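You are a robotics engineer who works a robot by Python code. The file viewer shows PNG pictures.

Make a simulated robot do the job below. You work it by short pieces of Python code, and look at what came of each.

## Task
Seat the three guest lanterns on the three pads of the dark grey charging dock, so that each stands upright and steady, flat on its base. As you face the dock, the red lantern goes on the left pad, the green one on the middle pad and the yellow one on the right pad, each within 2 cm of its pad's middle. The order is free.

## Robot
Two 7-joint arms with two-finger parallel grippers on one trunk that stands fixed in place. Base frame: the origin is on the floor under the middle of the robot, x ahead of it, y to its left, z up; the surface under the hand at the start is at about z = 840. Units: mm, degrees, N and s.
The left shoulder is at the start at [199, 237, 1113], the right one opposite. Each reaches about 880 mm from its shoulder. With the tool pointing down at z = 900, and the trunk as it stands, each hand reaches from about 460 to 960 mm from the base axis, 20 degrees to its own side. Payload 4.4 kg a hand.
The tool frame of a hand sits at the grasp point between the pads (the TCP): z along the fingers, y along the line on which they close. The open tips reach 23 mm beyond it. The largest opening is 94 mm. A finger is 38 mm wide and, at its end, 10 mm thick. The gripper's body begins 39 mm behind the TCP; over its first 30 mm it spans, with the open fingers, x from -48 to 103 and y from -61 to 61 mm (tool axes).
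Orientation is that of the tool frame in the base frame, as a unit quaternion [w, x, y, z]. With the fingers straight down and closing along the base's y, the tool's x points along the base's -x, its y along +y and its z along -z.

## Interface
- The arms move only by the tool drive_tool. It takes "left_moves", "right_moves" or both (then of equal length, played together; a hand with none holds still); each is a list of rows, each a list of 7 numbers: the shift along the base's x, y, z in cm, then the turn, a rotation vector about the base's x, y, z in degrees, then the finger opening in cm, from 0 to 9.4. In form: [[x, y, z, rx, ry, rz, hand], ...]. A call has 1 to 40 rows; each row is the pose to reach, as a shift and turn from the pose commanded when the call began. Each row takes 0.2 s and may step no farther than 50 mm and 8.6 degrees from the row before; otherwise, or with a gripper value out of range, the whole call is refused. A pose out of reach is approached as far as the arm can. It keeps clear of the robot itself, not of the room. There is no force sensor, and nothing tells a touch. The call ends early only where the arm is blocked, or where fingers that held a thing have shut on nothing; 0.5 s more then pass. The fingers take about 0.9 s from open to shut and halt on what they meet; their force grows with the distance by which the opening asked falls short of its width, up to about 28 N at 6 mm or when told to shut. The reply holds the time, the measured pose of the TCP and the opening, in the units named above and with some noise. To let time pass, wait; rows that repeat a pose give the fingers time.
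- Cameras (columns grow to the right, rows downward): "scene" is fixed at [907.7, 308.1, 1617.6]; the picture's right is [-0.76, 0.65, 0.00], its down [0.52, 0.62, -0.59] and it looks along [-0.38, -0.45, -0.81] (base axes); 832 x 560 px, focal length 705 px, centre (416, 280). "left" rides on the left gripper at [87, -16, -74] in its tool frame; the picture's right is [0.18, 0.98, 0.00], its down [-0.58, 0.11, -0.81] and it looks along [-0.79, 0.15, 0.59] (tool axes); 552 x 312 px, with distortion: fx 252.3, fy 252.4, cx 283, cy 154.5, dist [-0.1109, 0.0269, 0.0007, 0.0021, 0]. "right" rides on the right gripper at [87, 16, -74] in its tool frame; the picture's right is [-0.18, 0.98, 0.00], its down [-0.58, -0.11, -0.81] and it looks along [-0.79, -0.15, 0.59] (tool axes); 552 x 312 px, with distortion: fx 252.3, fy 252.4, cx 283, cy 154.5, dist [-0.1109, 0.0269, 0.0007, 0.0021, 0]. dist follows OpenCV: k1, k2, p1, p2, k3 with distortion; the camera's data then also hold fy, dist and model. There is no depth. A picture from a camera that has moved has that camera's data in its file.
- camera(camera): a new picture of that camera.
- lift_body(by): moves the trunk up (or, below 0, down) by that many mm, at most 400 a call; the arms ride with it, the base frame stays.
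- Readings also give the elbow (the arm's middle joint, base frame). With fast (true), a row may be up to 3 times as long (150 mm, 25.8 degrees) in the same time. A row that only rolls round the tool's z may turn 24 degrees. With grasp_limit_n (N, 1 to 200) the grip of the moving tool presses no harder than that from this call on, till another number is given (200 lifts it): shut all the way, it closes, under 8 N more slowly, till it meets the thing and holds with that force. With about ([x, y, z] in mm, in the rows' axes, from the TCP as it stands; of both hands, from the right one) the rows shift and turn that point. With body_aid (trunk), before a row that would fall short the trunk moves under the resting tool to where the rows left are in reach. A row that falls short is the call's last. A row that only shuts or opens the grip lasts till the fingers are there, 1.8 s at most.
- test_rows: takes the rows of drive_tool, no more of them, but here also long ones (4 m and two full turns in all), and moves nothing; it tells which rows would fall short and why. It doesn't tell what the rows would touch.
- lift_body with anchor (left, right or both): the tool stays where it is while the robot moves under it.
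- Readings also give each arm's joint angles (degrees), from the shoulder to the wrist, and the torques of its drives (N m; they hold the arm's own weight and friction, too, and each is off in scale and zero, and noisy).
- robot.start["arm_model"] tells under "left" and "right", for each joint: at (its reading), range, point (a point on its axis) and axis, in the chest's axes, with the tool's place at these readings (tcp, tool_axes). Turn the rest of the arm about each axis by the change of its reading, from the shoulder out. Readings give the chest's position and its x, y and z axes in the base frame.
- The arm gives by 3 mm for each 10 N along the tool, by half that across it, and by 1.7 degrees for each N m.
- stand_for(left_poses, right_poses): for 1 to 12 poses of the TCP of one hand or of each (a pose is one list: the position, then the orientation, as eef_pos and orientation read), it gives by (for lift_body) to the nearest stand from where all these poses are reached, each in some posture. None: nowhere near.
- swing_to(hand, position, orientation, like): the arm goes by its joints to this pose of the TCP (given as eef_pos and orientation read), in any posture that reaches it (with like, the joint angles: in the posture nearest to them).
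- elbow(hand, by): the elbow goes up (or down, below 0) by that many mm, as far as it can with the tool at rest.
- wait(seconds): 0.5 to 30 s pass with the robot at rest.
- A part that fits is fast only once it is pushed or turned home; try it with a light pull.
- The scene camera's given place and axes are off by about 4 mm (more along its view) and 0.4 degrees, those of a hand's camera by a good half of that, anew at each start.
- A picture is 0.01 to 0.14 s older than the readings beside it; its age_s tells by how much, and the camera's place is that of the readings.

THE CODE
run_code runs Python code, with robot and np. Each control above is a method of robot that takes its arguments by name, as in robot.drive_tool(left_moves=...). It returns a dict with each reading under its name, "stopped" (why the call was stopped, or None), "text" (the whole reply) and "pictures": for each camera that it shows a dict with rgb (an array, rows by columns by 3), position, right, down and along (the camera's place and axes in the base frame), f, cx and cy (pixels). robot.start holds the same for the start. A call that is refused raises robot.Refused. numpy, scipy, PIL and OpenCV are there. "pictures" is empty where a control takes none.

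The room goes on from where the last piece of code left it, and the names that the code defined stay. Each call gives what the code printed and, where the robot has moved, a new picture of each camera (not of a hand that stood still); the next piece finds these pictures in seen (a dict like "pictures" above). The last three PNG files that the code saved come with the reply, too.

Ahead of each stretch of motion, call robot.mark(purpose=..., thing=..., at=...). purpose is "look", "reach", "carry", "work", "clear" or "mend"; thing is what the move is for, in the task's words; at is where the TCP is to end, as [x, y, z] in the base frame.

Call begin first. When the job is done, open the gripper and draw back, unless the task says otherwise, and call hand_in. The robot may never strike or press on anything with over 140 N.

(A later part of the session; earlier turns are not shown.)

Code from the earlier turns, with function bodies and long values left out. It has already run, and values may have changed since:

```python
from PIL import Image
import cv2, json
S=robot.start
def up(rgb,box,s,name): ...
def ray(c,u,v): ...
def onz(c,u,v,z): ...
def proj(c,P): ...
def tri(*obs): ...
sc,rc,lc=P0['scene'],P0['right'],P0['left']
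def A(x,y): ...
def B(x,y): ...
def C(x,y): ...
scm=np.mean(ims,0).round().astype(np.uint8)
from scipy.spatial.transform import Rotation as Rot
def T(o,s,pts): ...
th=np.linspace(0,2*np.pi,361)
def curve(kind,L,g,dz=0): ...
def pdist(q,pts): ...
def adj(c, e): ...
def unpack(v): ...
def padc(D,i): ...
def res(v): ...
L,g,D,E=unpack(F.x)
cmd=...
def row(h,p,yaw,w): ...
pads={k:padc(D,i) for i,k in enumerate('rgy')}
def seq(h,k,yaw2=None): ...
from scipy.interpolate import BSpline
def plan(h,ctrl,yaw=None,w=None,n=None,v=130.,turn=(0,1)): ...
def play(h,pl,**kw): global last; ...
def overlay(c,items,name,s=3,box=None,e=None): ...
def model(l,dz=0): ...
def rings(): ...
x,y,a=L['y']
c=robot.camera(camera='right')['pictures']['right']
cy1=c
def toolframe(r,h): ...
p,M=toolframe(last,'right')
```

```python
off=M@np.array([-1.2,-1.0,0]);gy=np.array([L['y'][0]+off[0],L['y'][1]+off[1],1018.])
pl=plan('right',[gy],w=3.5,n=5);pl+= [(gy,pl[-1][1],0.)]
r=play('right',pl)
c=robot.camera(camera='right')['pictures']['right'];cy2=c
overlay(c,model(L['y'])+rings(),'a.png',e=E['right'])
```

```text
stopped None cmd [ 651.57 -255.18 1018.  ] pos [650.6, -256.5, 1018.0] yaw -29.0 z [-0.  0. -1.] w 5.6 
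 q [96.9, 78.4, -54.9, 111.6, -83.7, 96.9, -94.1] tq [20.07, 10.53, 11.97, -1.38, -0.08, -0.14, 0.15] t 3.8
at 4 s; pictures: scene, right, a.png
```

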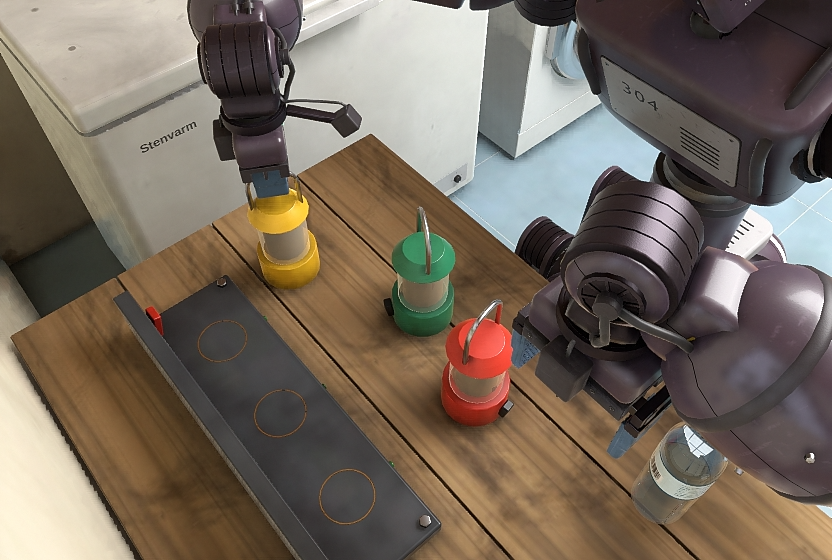

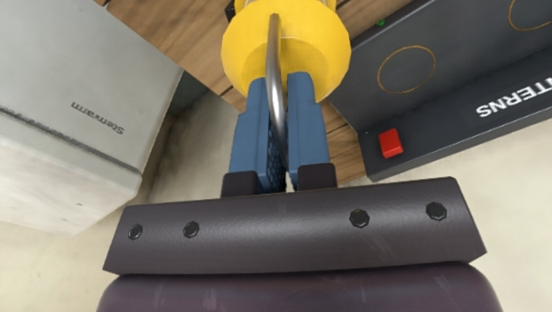

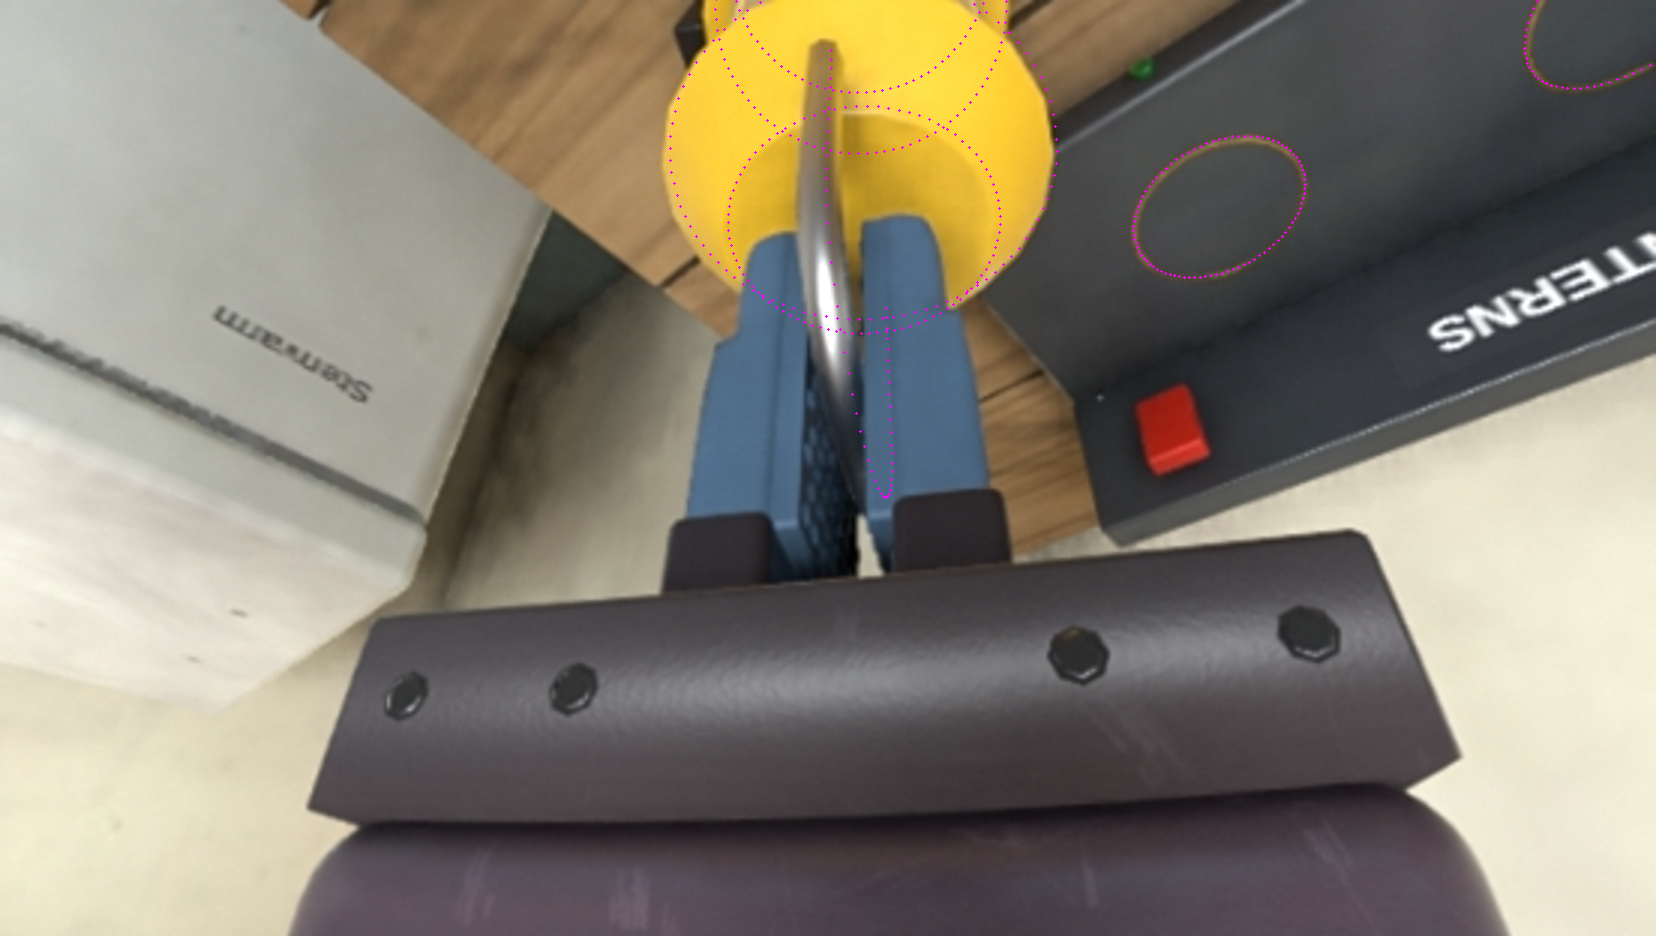

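```python
py_=pads['y'].copy();ty=np.array([py_[0]+0.5,py_[1]-1,1018+18.])
robot.mark(purpose='carry',thing='yellow lantern',at=[round(v) for v in ty])
r=play('right',plan('right',[(gy[0],gy[1],1070),(ty[0],ty[1],1070),(ty[0],ty[1],1046)],v=100))
c=robot.camera(camera='right')['pictures']['right'];cy3=c
s2=robot.camera(camera='scene')['pictures']['scene']
d=np.array(r['right_eef_pos'])-np.array([650.6,-256.5,1018.0]);l=L['y']+[d[0],d[1],0]
overlay(c,model(l,d[2])+rings(),'a.png',e=E['right'])
overlay(s2,model(l,d[2])+rings(),'b.png',e=E['scene'],s=6,box=(130,200,300,390))
```

```text
stopped None cmd [ 790.5  -200.19 1046.  ] pos [790.0, -200.7, 1045.9] yaw -29.0 z [-0.    0.01 -1.  ] w 5.5 
 q [108.3, 57.8, -59.5, 78.5, -90.3, 102.2, -105.9] tq [28.96, 9.58, 12.62, -0.27, -0.2, -0.04, 0.16] t 6.2
at 6 s; pictures: scene, right, a.png, b.png
```

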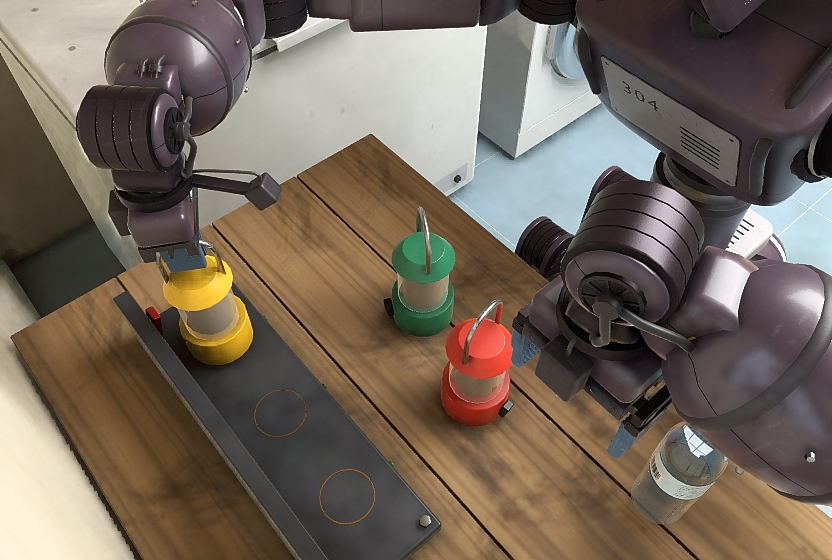

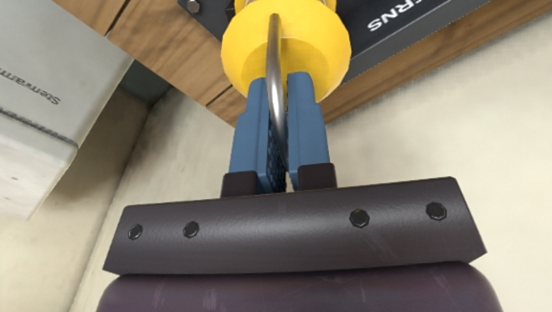

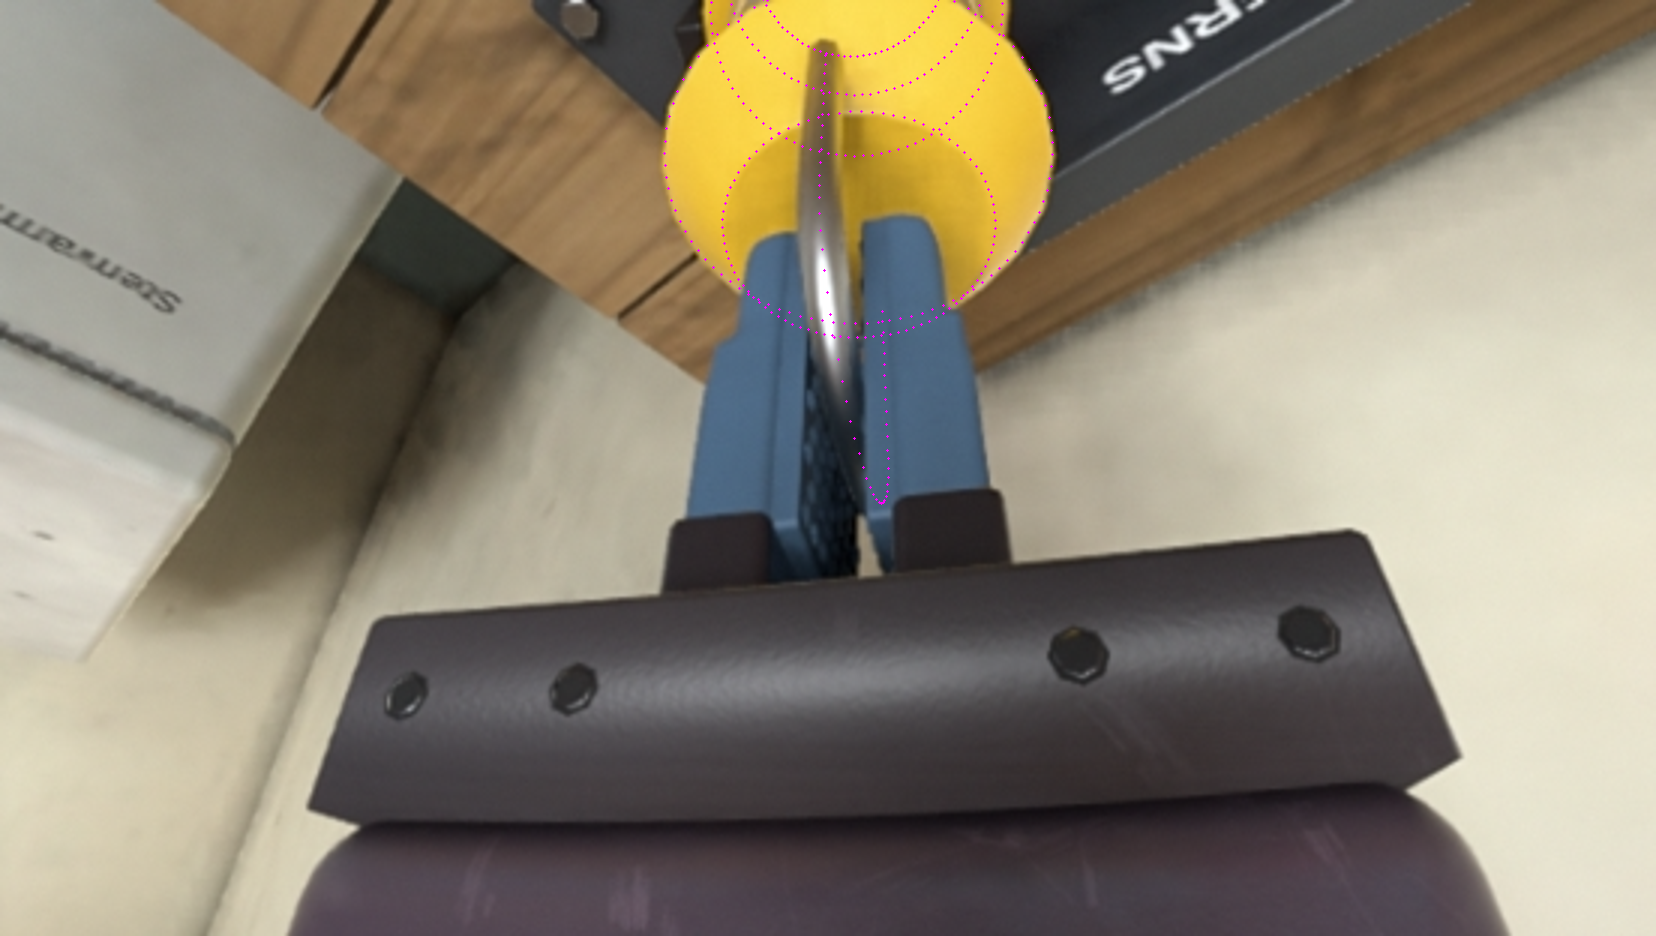

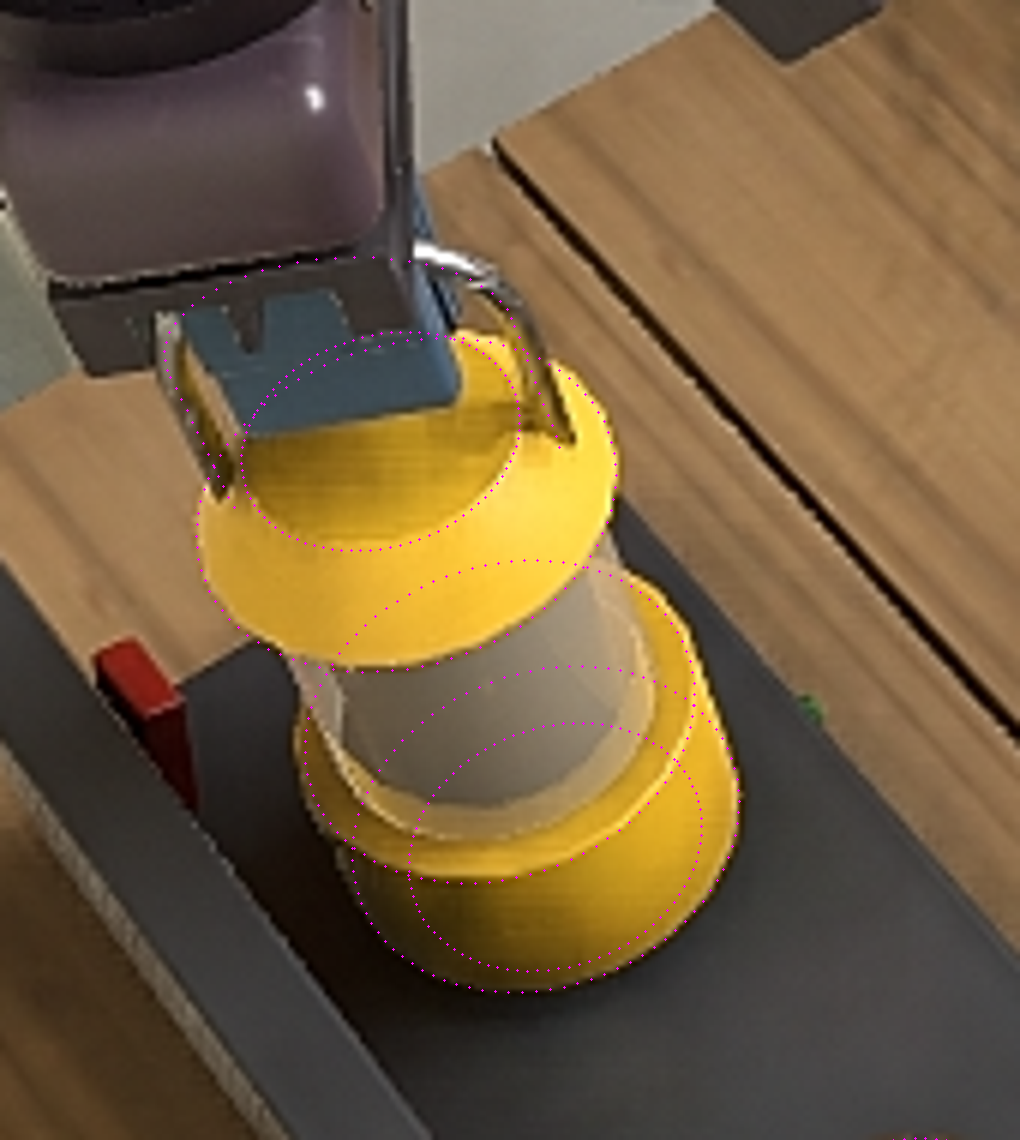

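```python
scA=adj(sc,E['scene']);rA=adj(rc,E['right']);c1=adj(cy1,E['right']);c2=adj(cy2,E['right']);c3=adj(cy3,E['right'])
t3=lambda x,y:tuple(T((0,0),3,[(x,y)])[0])
print('corner',tri((scA,11,338),(rA,*C(248,650)),(c1,*t3(1002,494))))
print('gap2',tri((scA,*B(82,84)),(rA,*C(180,494)),(c1,*t3(876,384)),(c3,*t3(618,319))))
print('gap1',tri((scA,212.5,224.5),(rA,*C(74,248)),(c1,*t3(679,221)),(c3,*t3(316,109))))
print('pad',tri((scA,*B(397,273)),(rA,*C(570,384)),(c1,*t3(1176,141)),(c2,*t3(1219,207))))
up(scm,(405,495,455,555),16,'a.png')
```

```text
corner (array([ 994.6, -398.5,  836. ]), [1.6, 1.2, 0.8])
gap2 (array([ 845.4, -396.3,  838.2]), [1.2, 1.3, 0.5, 0.7])
gap1 (array([ 694.6, -395.8,  839. ]), [2.0, 0.7, 1.1, 0.7])
pad (array([ 789.8, -198.5,  858.5]), [1.0, 0.3, 0.6, 0.7])
at 6 s; pictures: a.png
```

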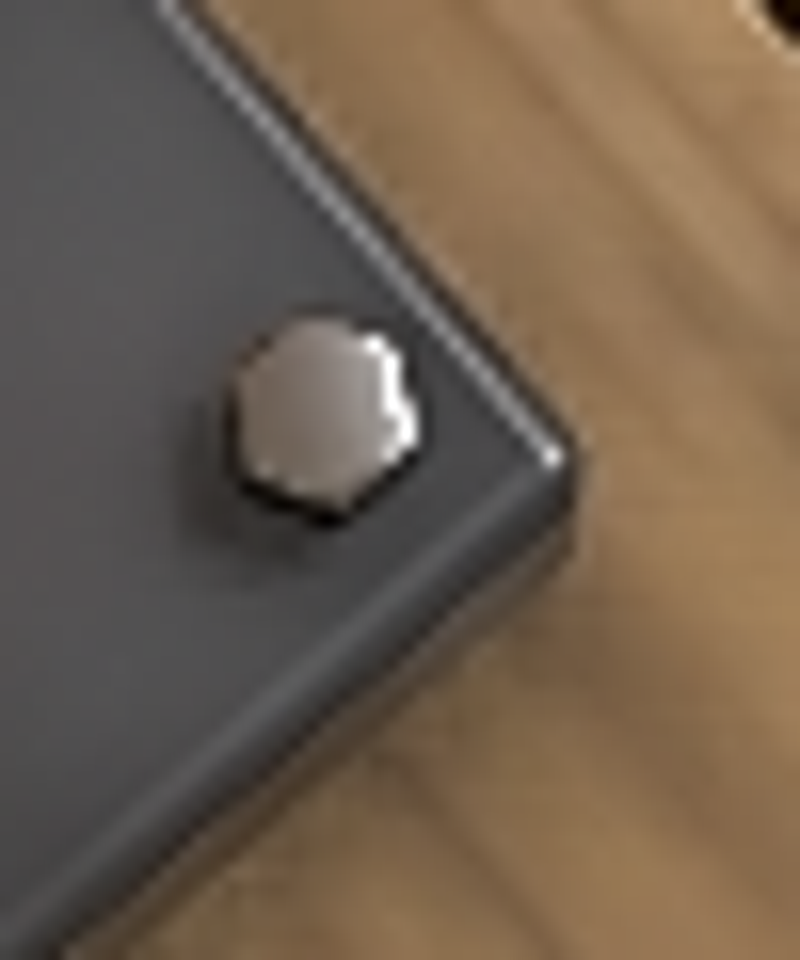

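```python
r=play('right',plan('right',[(790.5,-200.8,1036)],n=3))
c=robot.camera(camera='right')['pictures']['right'];cy4=c
s3=robot.camera(camera='scene')['pictures']['scene']
d=np.array(r['right_eef_pos'])-np.array([650.6,-256.5,1018.0]);l=L['y']+[d[0],d[1],0]
overlay(c,model(l,d[2])+rings(),'a.png',e=E['right'])
overlay(s3,model(l,d[2])+rings(),'b.png',e=E['scene'],s=6,box=(130,200,300,390))
```

```text
stopped None cmd [ 790.5 -200.8 1036. ] pos [789.6, -200.9, 1037.7] yaw -29.0 z [-0.  0. -1.] w 5.5 
 q [107.5, 57.8, -59.6, 78.6, -90.6, 101.6, -106.1] tq [24.92, 8.49, 9.79, -1.15, -0.07, 0.07, 0.16] t 7.3
at 7 s; pictures: scene, right, a.png, b.png
```

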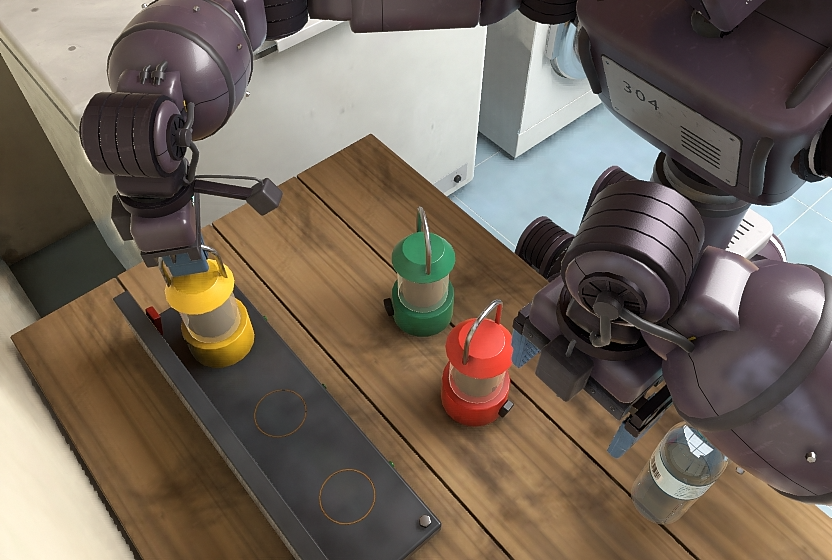

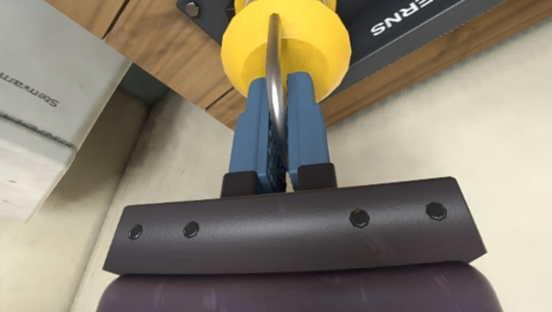

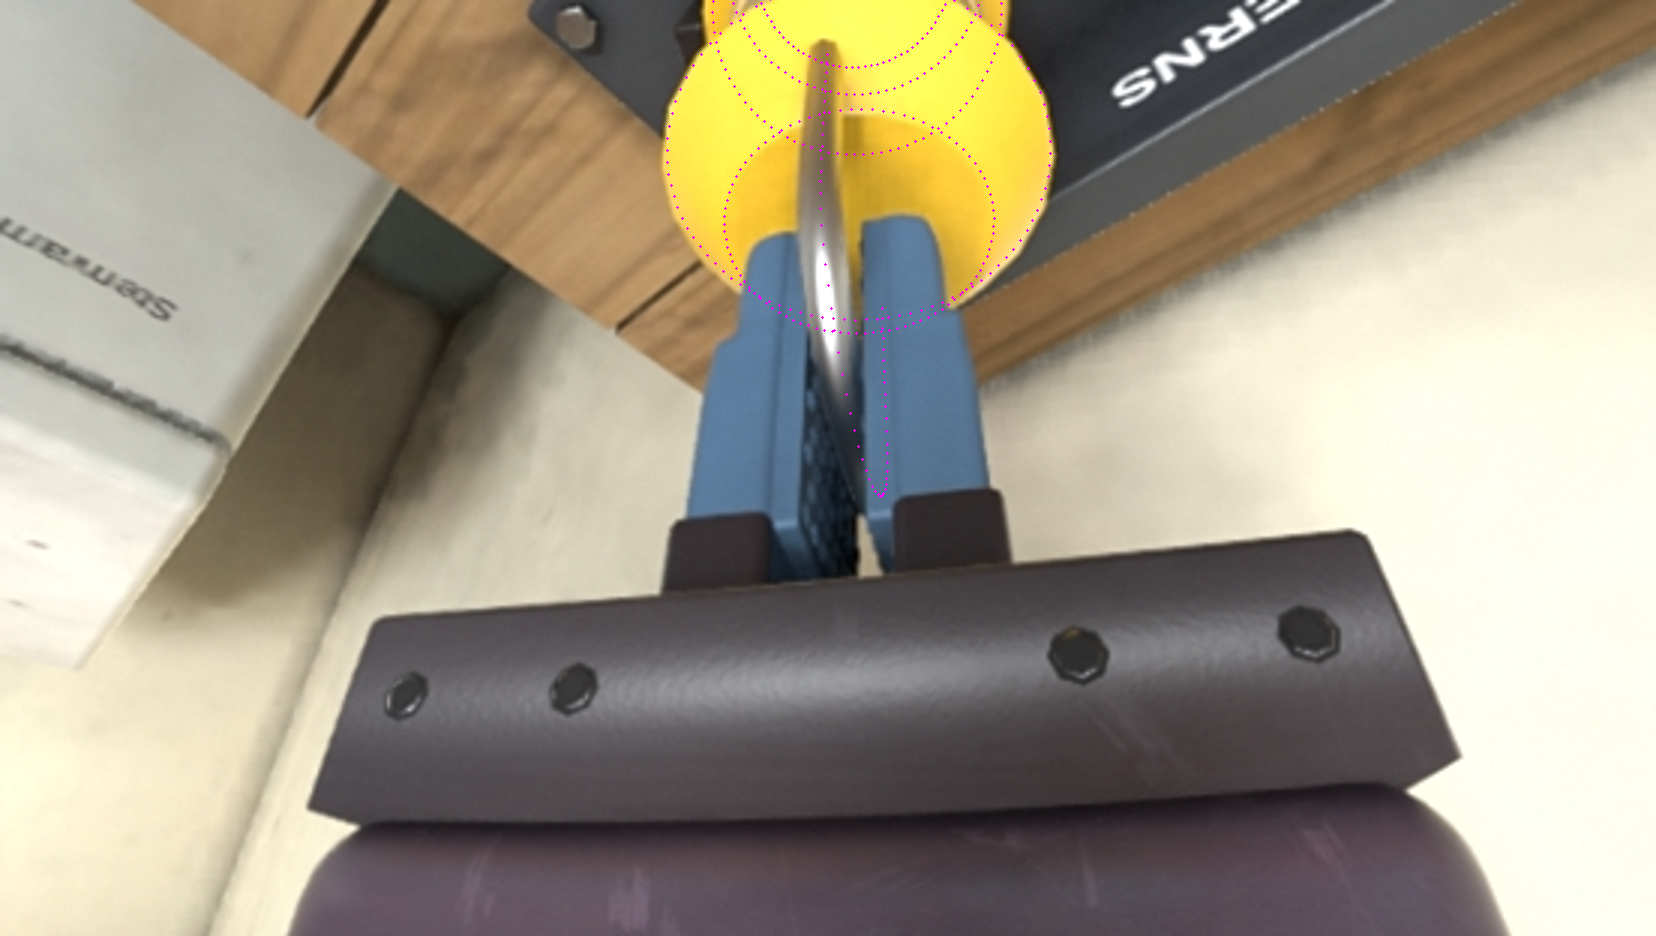

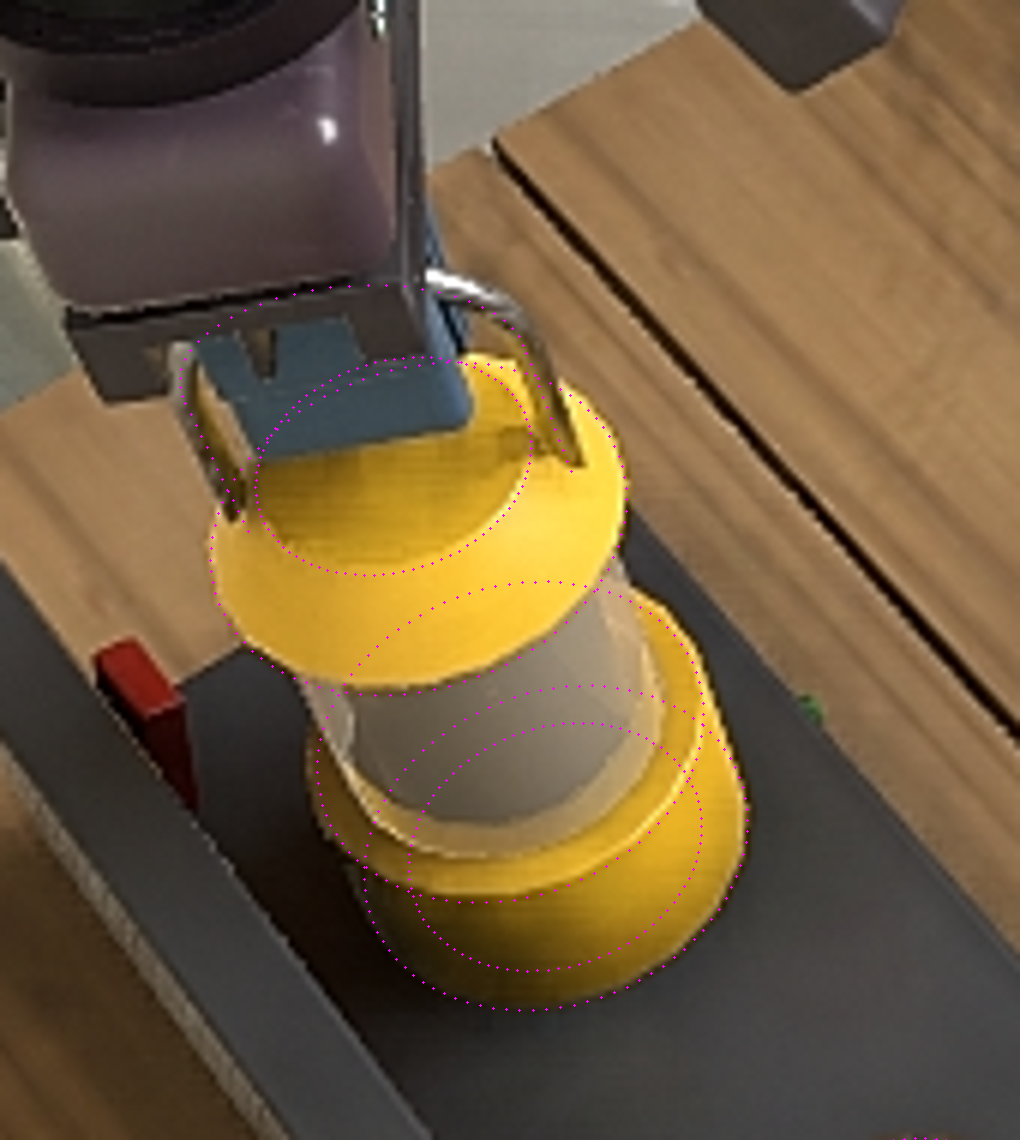

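```python
def release(h,ctrl,w=5.5,**kw):
    c=cmd[h];first=[(c['p'].copy(),c['yaw'],w)]
    old=c['w'];c['w']=w;pl=plan(h,ctrl,**kw);c['w']=old
    return play(h,first+pl)
robot.mark(purpose='clear',thing='yellow lantern',at=[790,-201,1092])
r=release('right',[(790.5,-200.8,1092)],n=4)
x,y,a=L['g']
if r['stopped'] is None:
    pl=plan('right',[(x,y,1105),(x,y,1068)],yaw=a,n=17)
    t=robot.test_rows(right_moves=[row('right',*q) for q in pl])['text'];print(t)
    if 'every row' in t:
        robot.mark(purpose='reach',thing='green lantern',at=[round(x),round(y),1018])
        r=play('right',pl)
        c=robot.camera(camera='right')['pictures']['right'];cg1=c
        overlay(c,model(L['g'])+model(L['r'])+rings(),'a.png',e=E['right'])
```

```text
stopped None cmd [ 790.5 -200.8 1092. ] pos [789.0, -201.2, 1091.8] yaw -29.0 z [-0.   -0.01 -1.  ] w 54.5 
 q [114.6, 58.8, -63.0, 76.4, -86.4, 104.1, -106.7] tq [27.75, 8.79, 11.19, -1.18, -0.17, -0.11, 0.16] t 9.4
every row is in reach
stopped None cmd [ 560.55  -78.98 1068.  ] pos [559.5, -78.8, 1067.2] yaw 60.1 z [ 0.  0. -1.] w 54.5 
 q [112.5, 59.0, -58.8, 121.7, -77.2, 100.3, -150.3] tq [21.27, 7.11, 11.04, -2.99, -0.24, -0.18, 0.02] t 13.1
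at 13 s; pictures: scene, right, a.png
```

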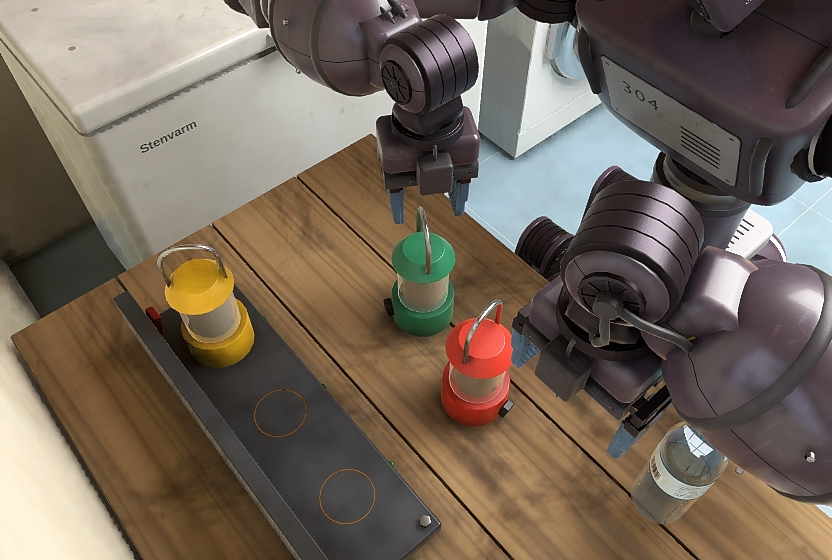

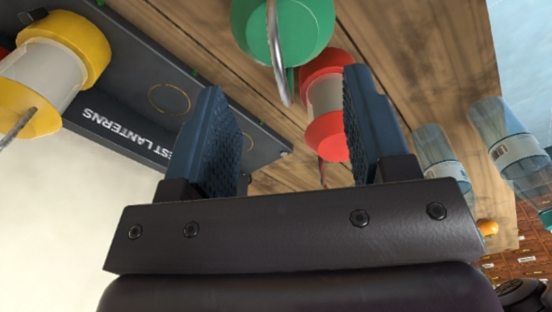

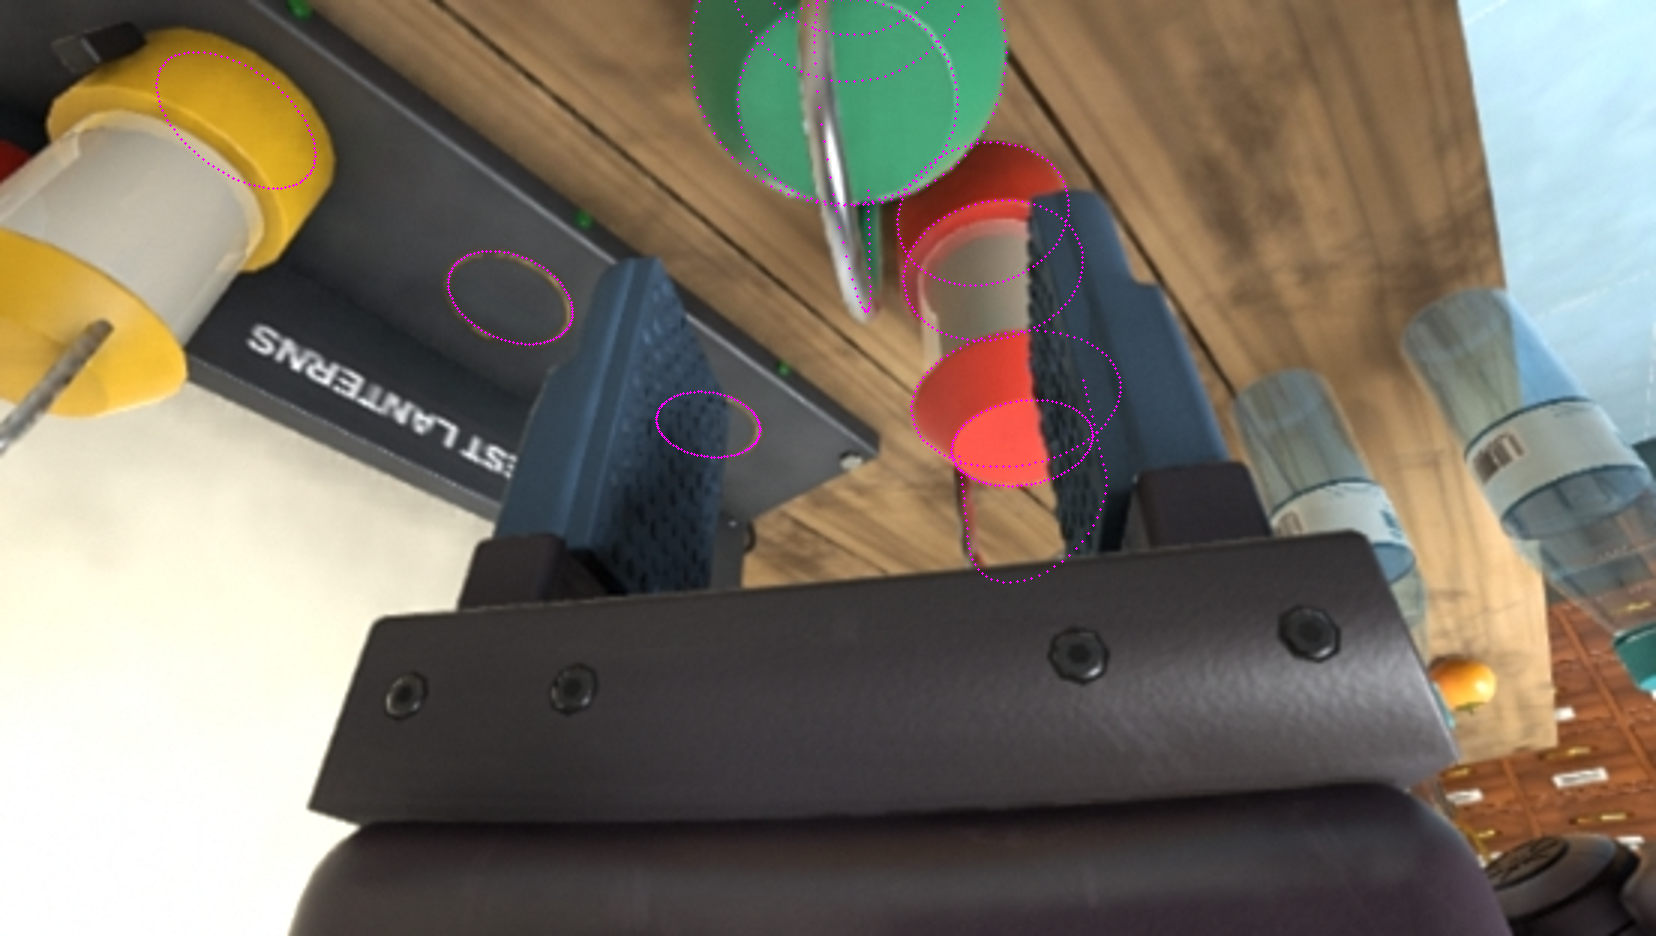

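```python
p,M=toolframe(last,'right')
off=M@np.array([-0.8,-1.0,0]);gg=np.array([L['g'][0]+off[0]+0.5,L['g'][1]+off[1],1018.])
pl=plan('right',[gg],w=3.5,n=5);pl+= [(gg,pl[-1][1],0.)]
r=play('right',pl);ggm=np.array(r['right_eef_pos'])
c=robot.camera(camera='right')['pictures']['right'];cg2=c
overlay(c,model(L['g'])+rings(),'a.png',e=E['right'])
tg=np.array([pads['g'][0]+1.2,pads['g'][1]-0.3,1036.8])
plg=plan('right',[(gg[0],gg[1],1068),(tg[0],tg[1],1072),(tg[0],tg[1],1044)],yaw=38,v=110,turn=(0.1,0.85))
plg+=[(np.array([tg[0],tg[1],z]),38,0.) for z in (1040.5,1038,1036.8)]
print(robot.test_rows(right_moves=[row('right',*q) for q in plg])['text'])
for q in plg: print(q)
```

```text
stopped None cmd [ 562.32  -78.79 1018.  ] pos [560.9, -78.2, 1018.5] yaw 60.1 z [ 0.  0. -1.] w 5.7 
 q [108.4, 58.7, -62.2, 123.2, -82.9, 96.7, -150.6] tq [22.49, 7.55, 11.78, -1.93, -0.24, -0.12, 0.18] t 15.3
every row is in reach
(array([ 562.55,  -78.78, 1022.46]), np.float64(60.013735722090026), np.float64(0.0))
(array([ 566.27,  -78.62, 1034.94]), np.float64(60.013735722090026), np.float64(0.0))
(array([ 580.26,  -78.05, 1050.08]), np.float64(58.650451209200945), np.float64(0.0))
(array([ 604.91,  -77.03, 1061.15]), np.float64(55.610988577672025), np.float64(0.0))
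(array([ 635.86,  -75.75, 1067.32]), np.float64(52.07145937612907), np.float64(0.0))
(array([ 669.66,  -74.35, 1069.83]), np.float64(48.27307667030868), np.float64(0.0))
(array([ 703.56,  -72.95, 1070.03]), np.float64(44.47469396448828), np.float64(0.0))
(array([ 735.11,  -71.64, 1068.49]), np.float64(40.935164762945334), np.float64(0.0))
(array([ 761.94,  -70.53, 1064.62]), np.float64(38.0), np.float64(0.0))
(array([ 781.49,  -69.73, 1057.7 ]), np.float64(38.0), np.float64(0.0))
(array([ 790.31,  -69.36, 1048.38]), np.float64(38.0), np.float64(0.0))
(array([ 791.08,  -69.33, 1044.  ]), np.float64(38.0), np.float64(0.0))
(array([ 791.08,  -69.33, 1040.5 ]), 38, 0.0)
(array([ 791.08,  -69.33, 1038.  ]), 38, 0.0)
(array([ 791.08,  -69.33, 1036.8 ]), 38, 0.0)
at 15 s; pictures: scene, right, a.png
```

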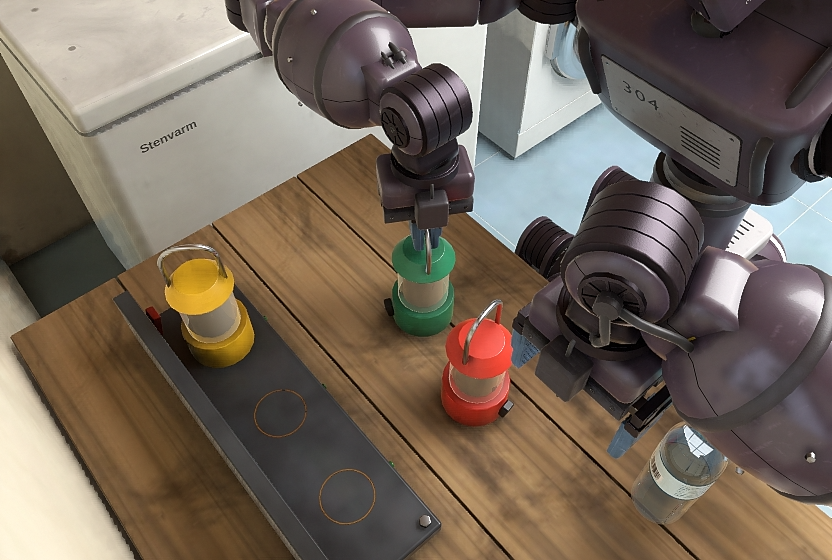

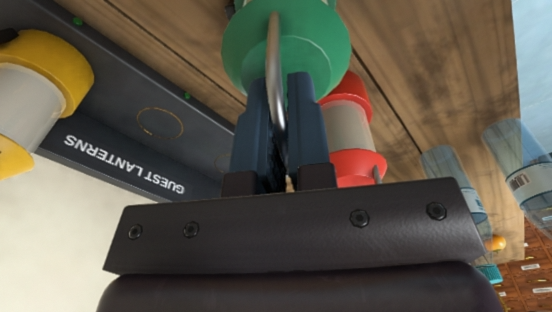

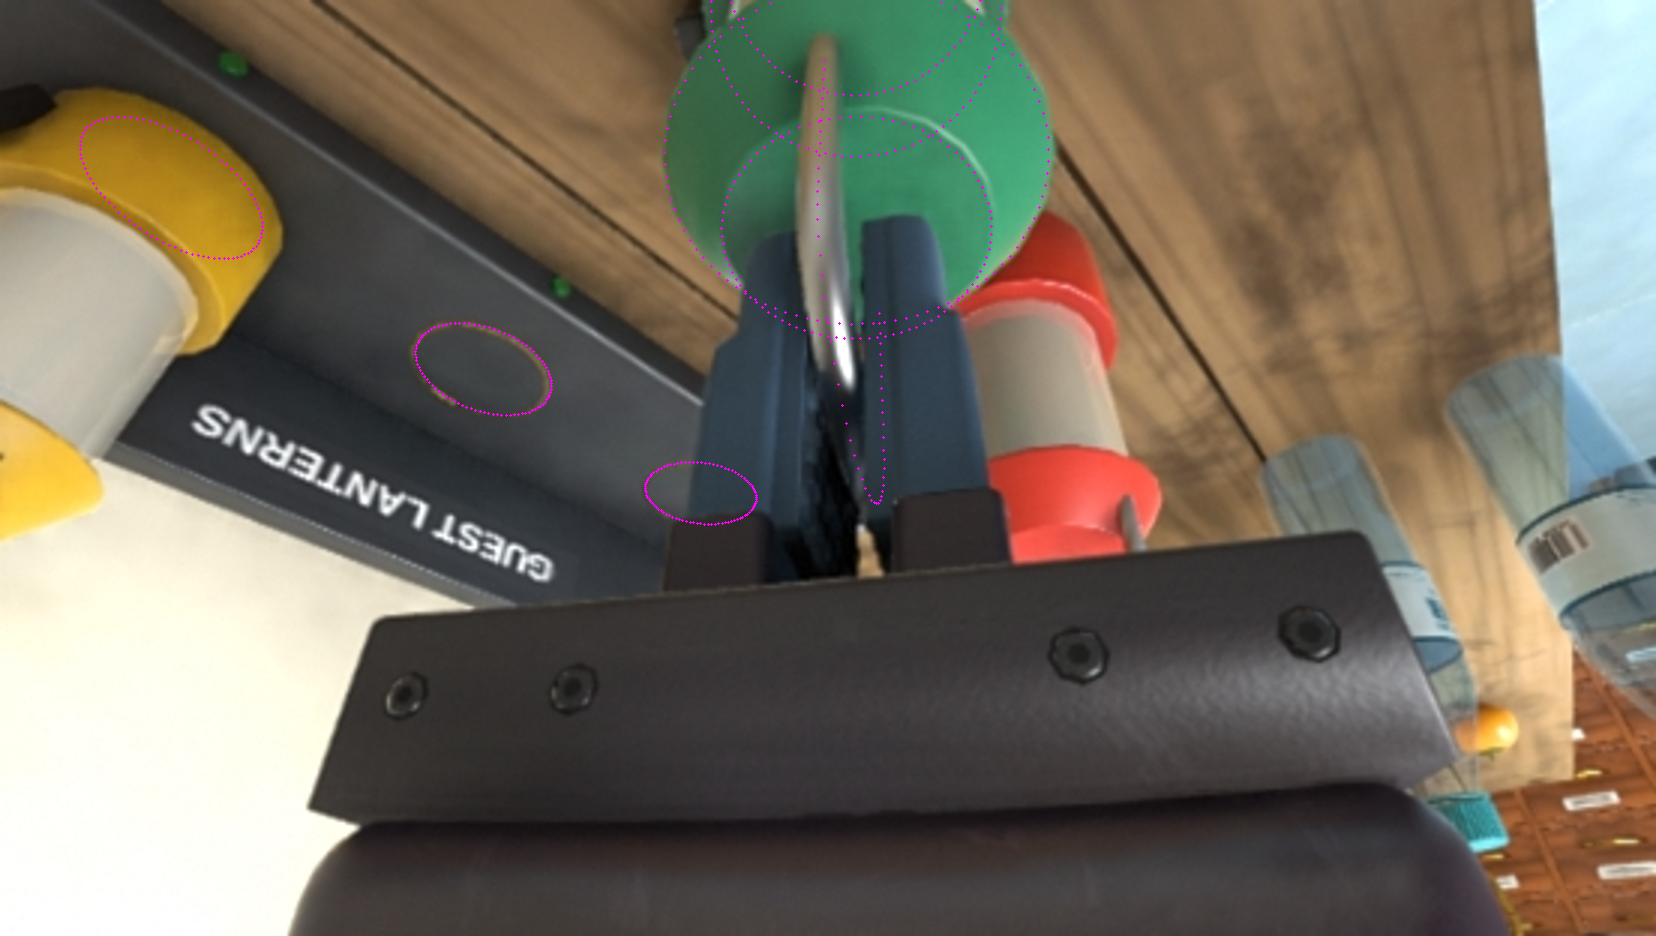

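```python
robot.mark(purpose='carry',thing='green lantern',at=[790,-69,1038])
r=play('right',plg)
c=robot.camera(camera='right')['pictures']['right'];cg3=c
s3=robot.camera(camera='scene')['pictures']['scene']
l=[pads['g'][0],pads['g'][1],38]
overlay(s3,model(l,19.5)+model([pads['y'][0],pads['y'][1],-29],19.5)+rings(),'b.png',e=E['scene'],s=5,box=(130,230,350,460))
print(r['right_elbow'])
```

```text
stopped None cmd [ 791.08  -69.33 1036.8 ] pos [791.2, -68.9, 1037.9] yaw 38.1 z [ 0.  0. -1.] w 5.7 
 q [115.0, 44.1, -66.4, 72.4, -89.3, 99.0, -164.1] tq [28.77, 9.2, 11.25, -1.78, 0.0, -0.03, 0.11] t 18.6
[561.8, -326.0, 1147.1]
at 19 s; pictures: scene, right, b.png
```

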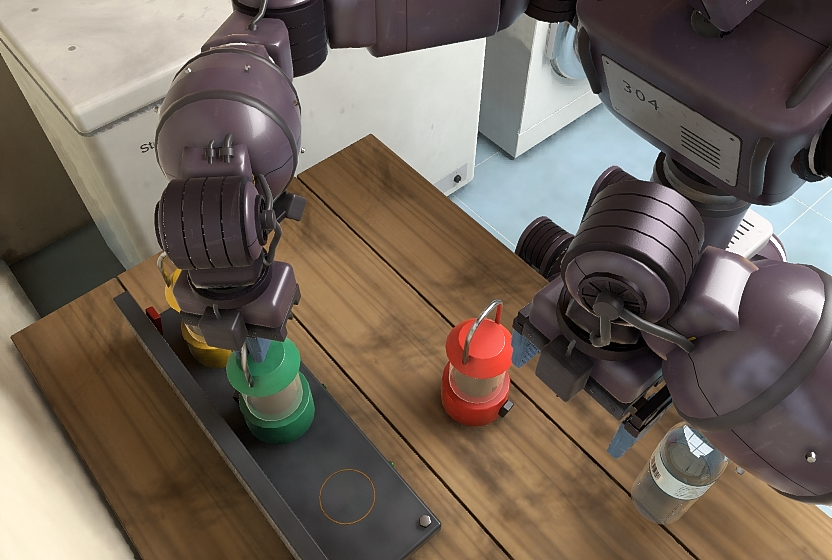

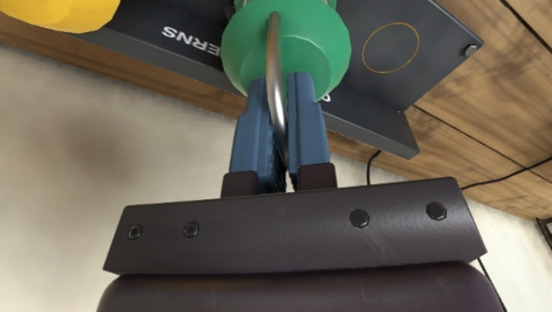

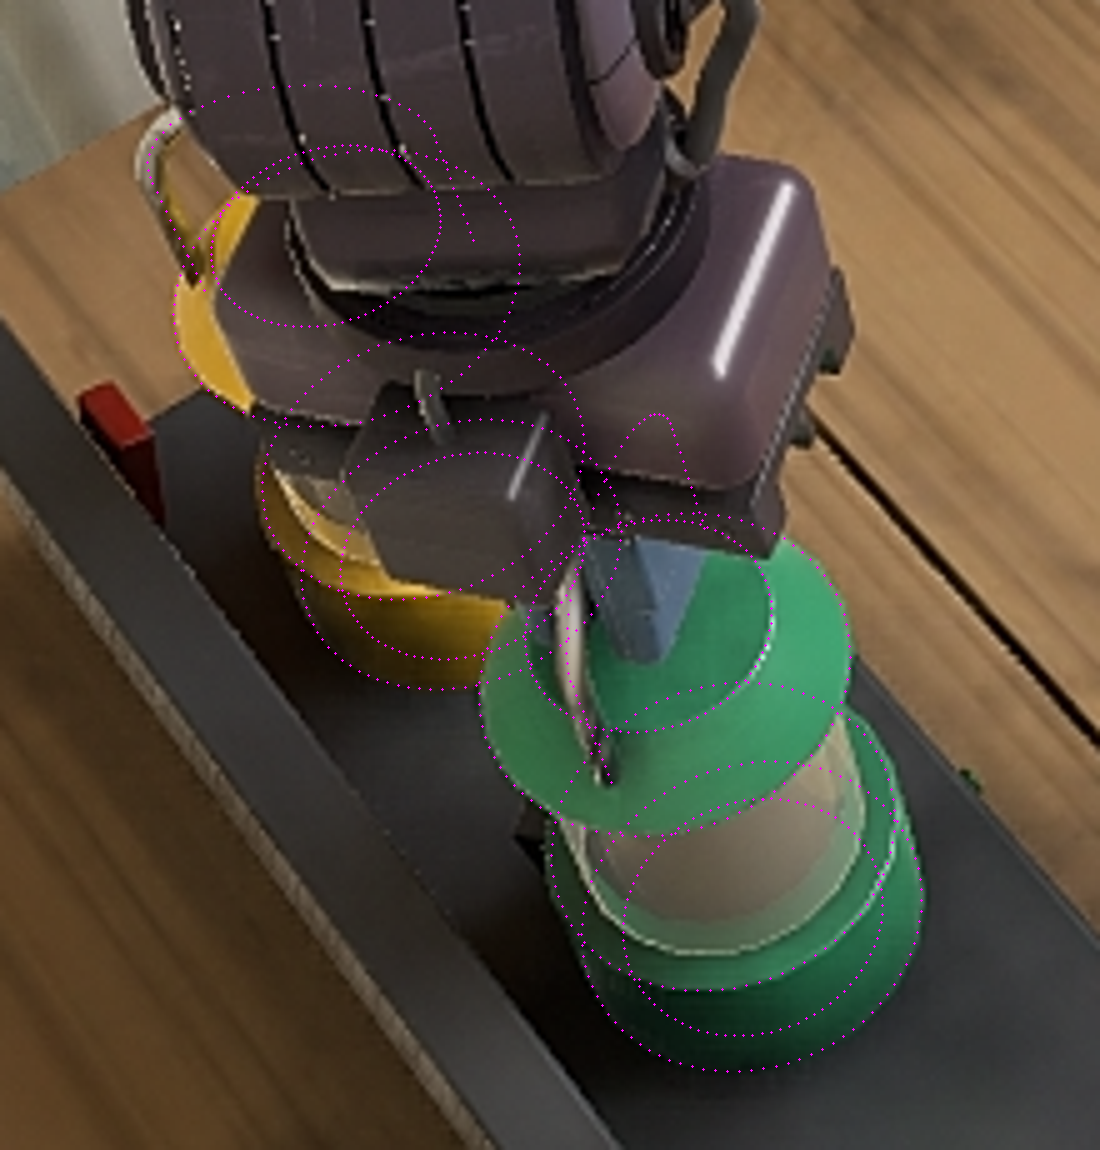

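```python
g1=adj(cg1,E['right']);g2=adj(cg2,E['right'])
print('b1 base',onz(scA,660,497,840),onz(g1,*t3(1283,405),840),onz(g2,*t3(1315,470),840))
print('b2 base',onz(g1,*t3(1462,330),840),onz(g2,*t3(1507,397),840))
def height(c,uv,xy):
    o,d=ray(c,*uv);t=(np.array(xy)-o[:2])@d[:2]/(d[:2]@d[:2]);return o+t*d
b1=onz(g2,*t3(1315,470),840);b2=onz(g2,*t3(1507,397),840)
print(height(g2,t3(1480,848),b1[:2]),height(g1,t3(1665,680),b2[:2]))
# arm model: estimate of elbow for left
x,y,a=L['r']
print(robot.test_rows(right_moves=[row('right',(791,-69,1092),38,5.5)]+seq('right','r')+[row('right',(640,-100,1125),12,5.5)])['text'])
print(last['left_elbow'],last['chest position'])
```

```text
b1 base [521.24 282.4  840.  ] [522.7  290.49 840.  ] [522.21 293.49 840.  ]
b2 base [420.31 290.01 840.  ] [420.79 292.52 840.  ]
[ 517.91  293.62 1046.14] [ 427.28  293.63 1041.65]
every row is in reach
[490.1, 471.7, 1134.7] [150.6, 0.0, 1110.0]
at 19 s; pictures: scene
```

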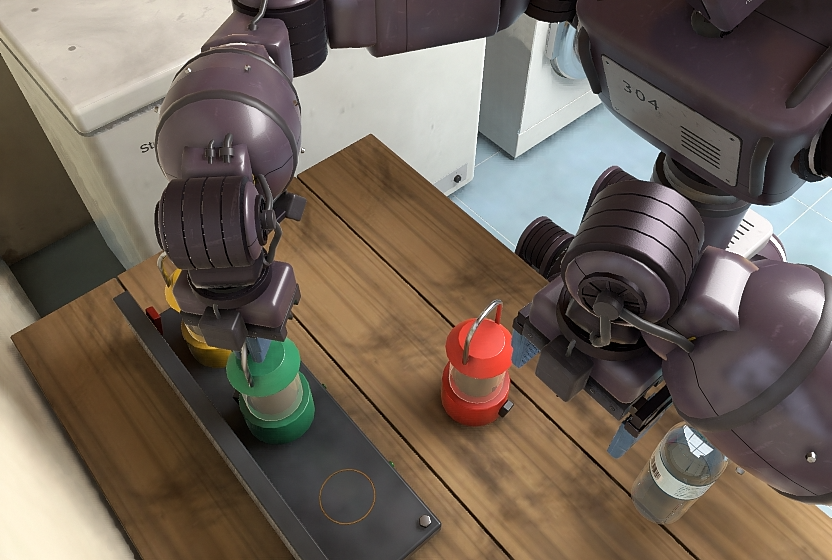

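```python
def fk(h,q):
    m=S['arm_model'][h];pts=[np.array(p,float) for p in m['point']]+[np.array(m['tcp'],float)];ax=[np.array(a,float) for a in m['axis']]
    for i in range(7):
        R=Rot.from_rotvec(ax[i]/np.linalg.norm(ax[i])*np.radians(q[i]-m['at'][i]))
        for j in range(i+1,8): pts[j]=pts[i]+R.apply(pts[j]-pts[i])
        for j in range(i+1,7): ax[j]=R.apply(ax[j])
    return np.array(S['chest position'])+np.array(pts)@np.array(S['chest axes'])
print(fk('right',[108.4, 58.7, -62.2, 123.2, -82.9, 96.7, -150.6]))
print(fk('right',[96.9, 78.4, -54.9, 111.6, -83.7, 96.9, -94.1]))
print(fk('left',last['left_joint angles']),last['left_eef_pos'],last['left_orientation'])
```

```text
[[ 168.9  -170.1  1101.79]
 [ 200.01 -235.54 1116.48]
 [ 292.77 -298.86 1121.18]
 [ 526.37 -420.56 1137.55]
 [ 558.78 -311.42 1154.39]
 [ 560.8   -78.07 1181.71]
 [ 561.04  -78.08 1126.78]
 [ 561.45  -78.14 1019.79]]
[[ 168.9  -170.1  1101.79]
 [ 198.97 -236.8  1112.42]
 [ 262.98 -329.   1118.61]
 [ 437.71 -525.83 1138.01]
 [ 523.75 -451.27 1154.86]
 [ 650.78 -255.7  1183.44]
 [ 650.8  -255.6  1128.51]
 [ 650.77 -255.38 1021.52]]
[[ 168.9   171.5  1101.79]
 [ 199.52  237.71 1114.01]
 [ 281.66  314.37 1115.12]
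 [ 492.37  472.38 1132.06]
 [ 556.69  392.41 1183.99]
 [ 633.31  193.9  1283.82]
 [ 633.21  193.95 1228.8 ]
 [ 633.02  194.03 1121.81]] [632.6, 193.6, 1121.9] [0.0, -0.001, 1.0, -0.001]
at 19 s; pictures: none, as the robot has not moved
```

```python
robot.mark(purpose='clear',thing='green lantern',at=[670,-200,1120])
p=cmd['right']['p']
r=release('right',[(p[0],p[1],1075),(p[0],p[1],1120),(670,-200,1120)],n=9)
x,y,a=L['r']
if r['stopped'] is None:
    pl=plan('left',[(x,y,1112),(x,y,1068)],yaw=a,w=5.5)
    t=robot.test_rows(left_moves=[row('left',*q) for q in pl])['text'];print(t)
    if 'every row' in t:
        robot.mark(purpose='reach',thing='red lantern',at=[round(x),round(y),1018])
        r=play('left',pl);print(r['left_elbow'])
        c=robot.camera(camera='left')['pictures']['left'];cr1=c
        overlay(c,model(L['r'])+rings()+model([pads['g'][0],pads['g'][1],38],19.5),'a.png',e=E['left'])
```

```text
stopped None cmd [ 670. -200. 1120.] pos [669.8, -200.0, 1120.5] yaw 38.1 z [ 0.  0. -1.] w 54.8 
 q [115.8, 71.8, -62.7, 103.0, -75.8, 102.9, -157.6] tq [22.27, 6.57, 12.21, -3.3, -0.13, 0.01, 0.13] t 21.7
every row is in reach
stopped None cmd [ 594.52   55.89 1068.  ] pos [595.2, 55.4, 1067.5] yaw 11.5 z [-0.  0. -1.] w 54.5 
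 q [115.2, 55.2, -62.4, 113.5, 101.3, -99.7, 97.1] tq [16.83, 8.73, 12.34, -0.57, 0.3, 0.11, 0.0] t 23.8
[537.4, 390.6, 1165.2]
at 24 s; pictures: scene, right, left, a.png
```

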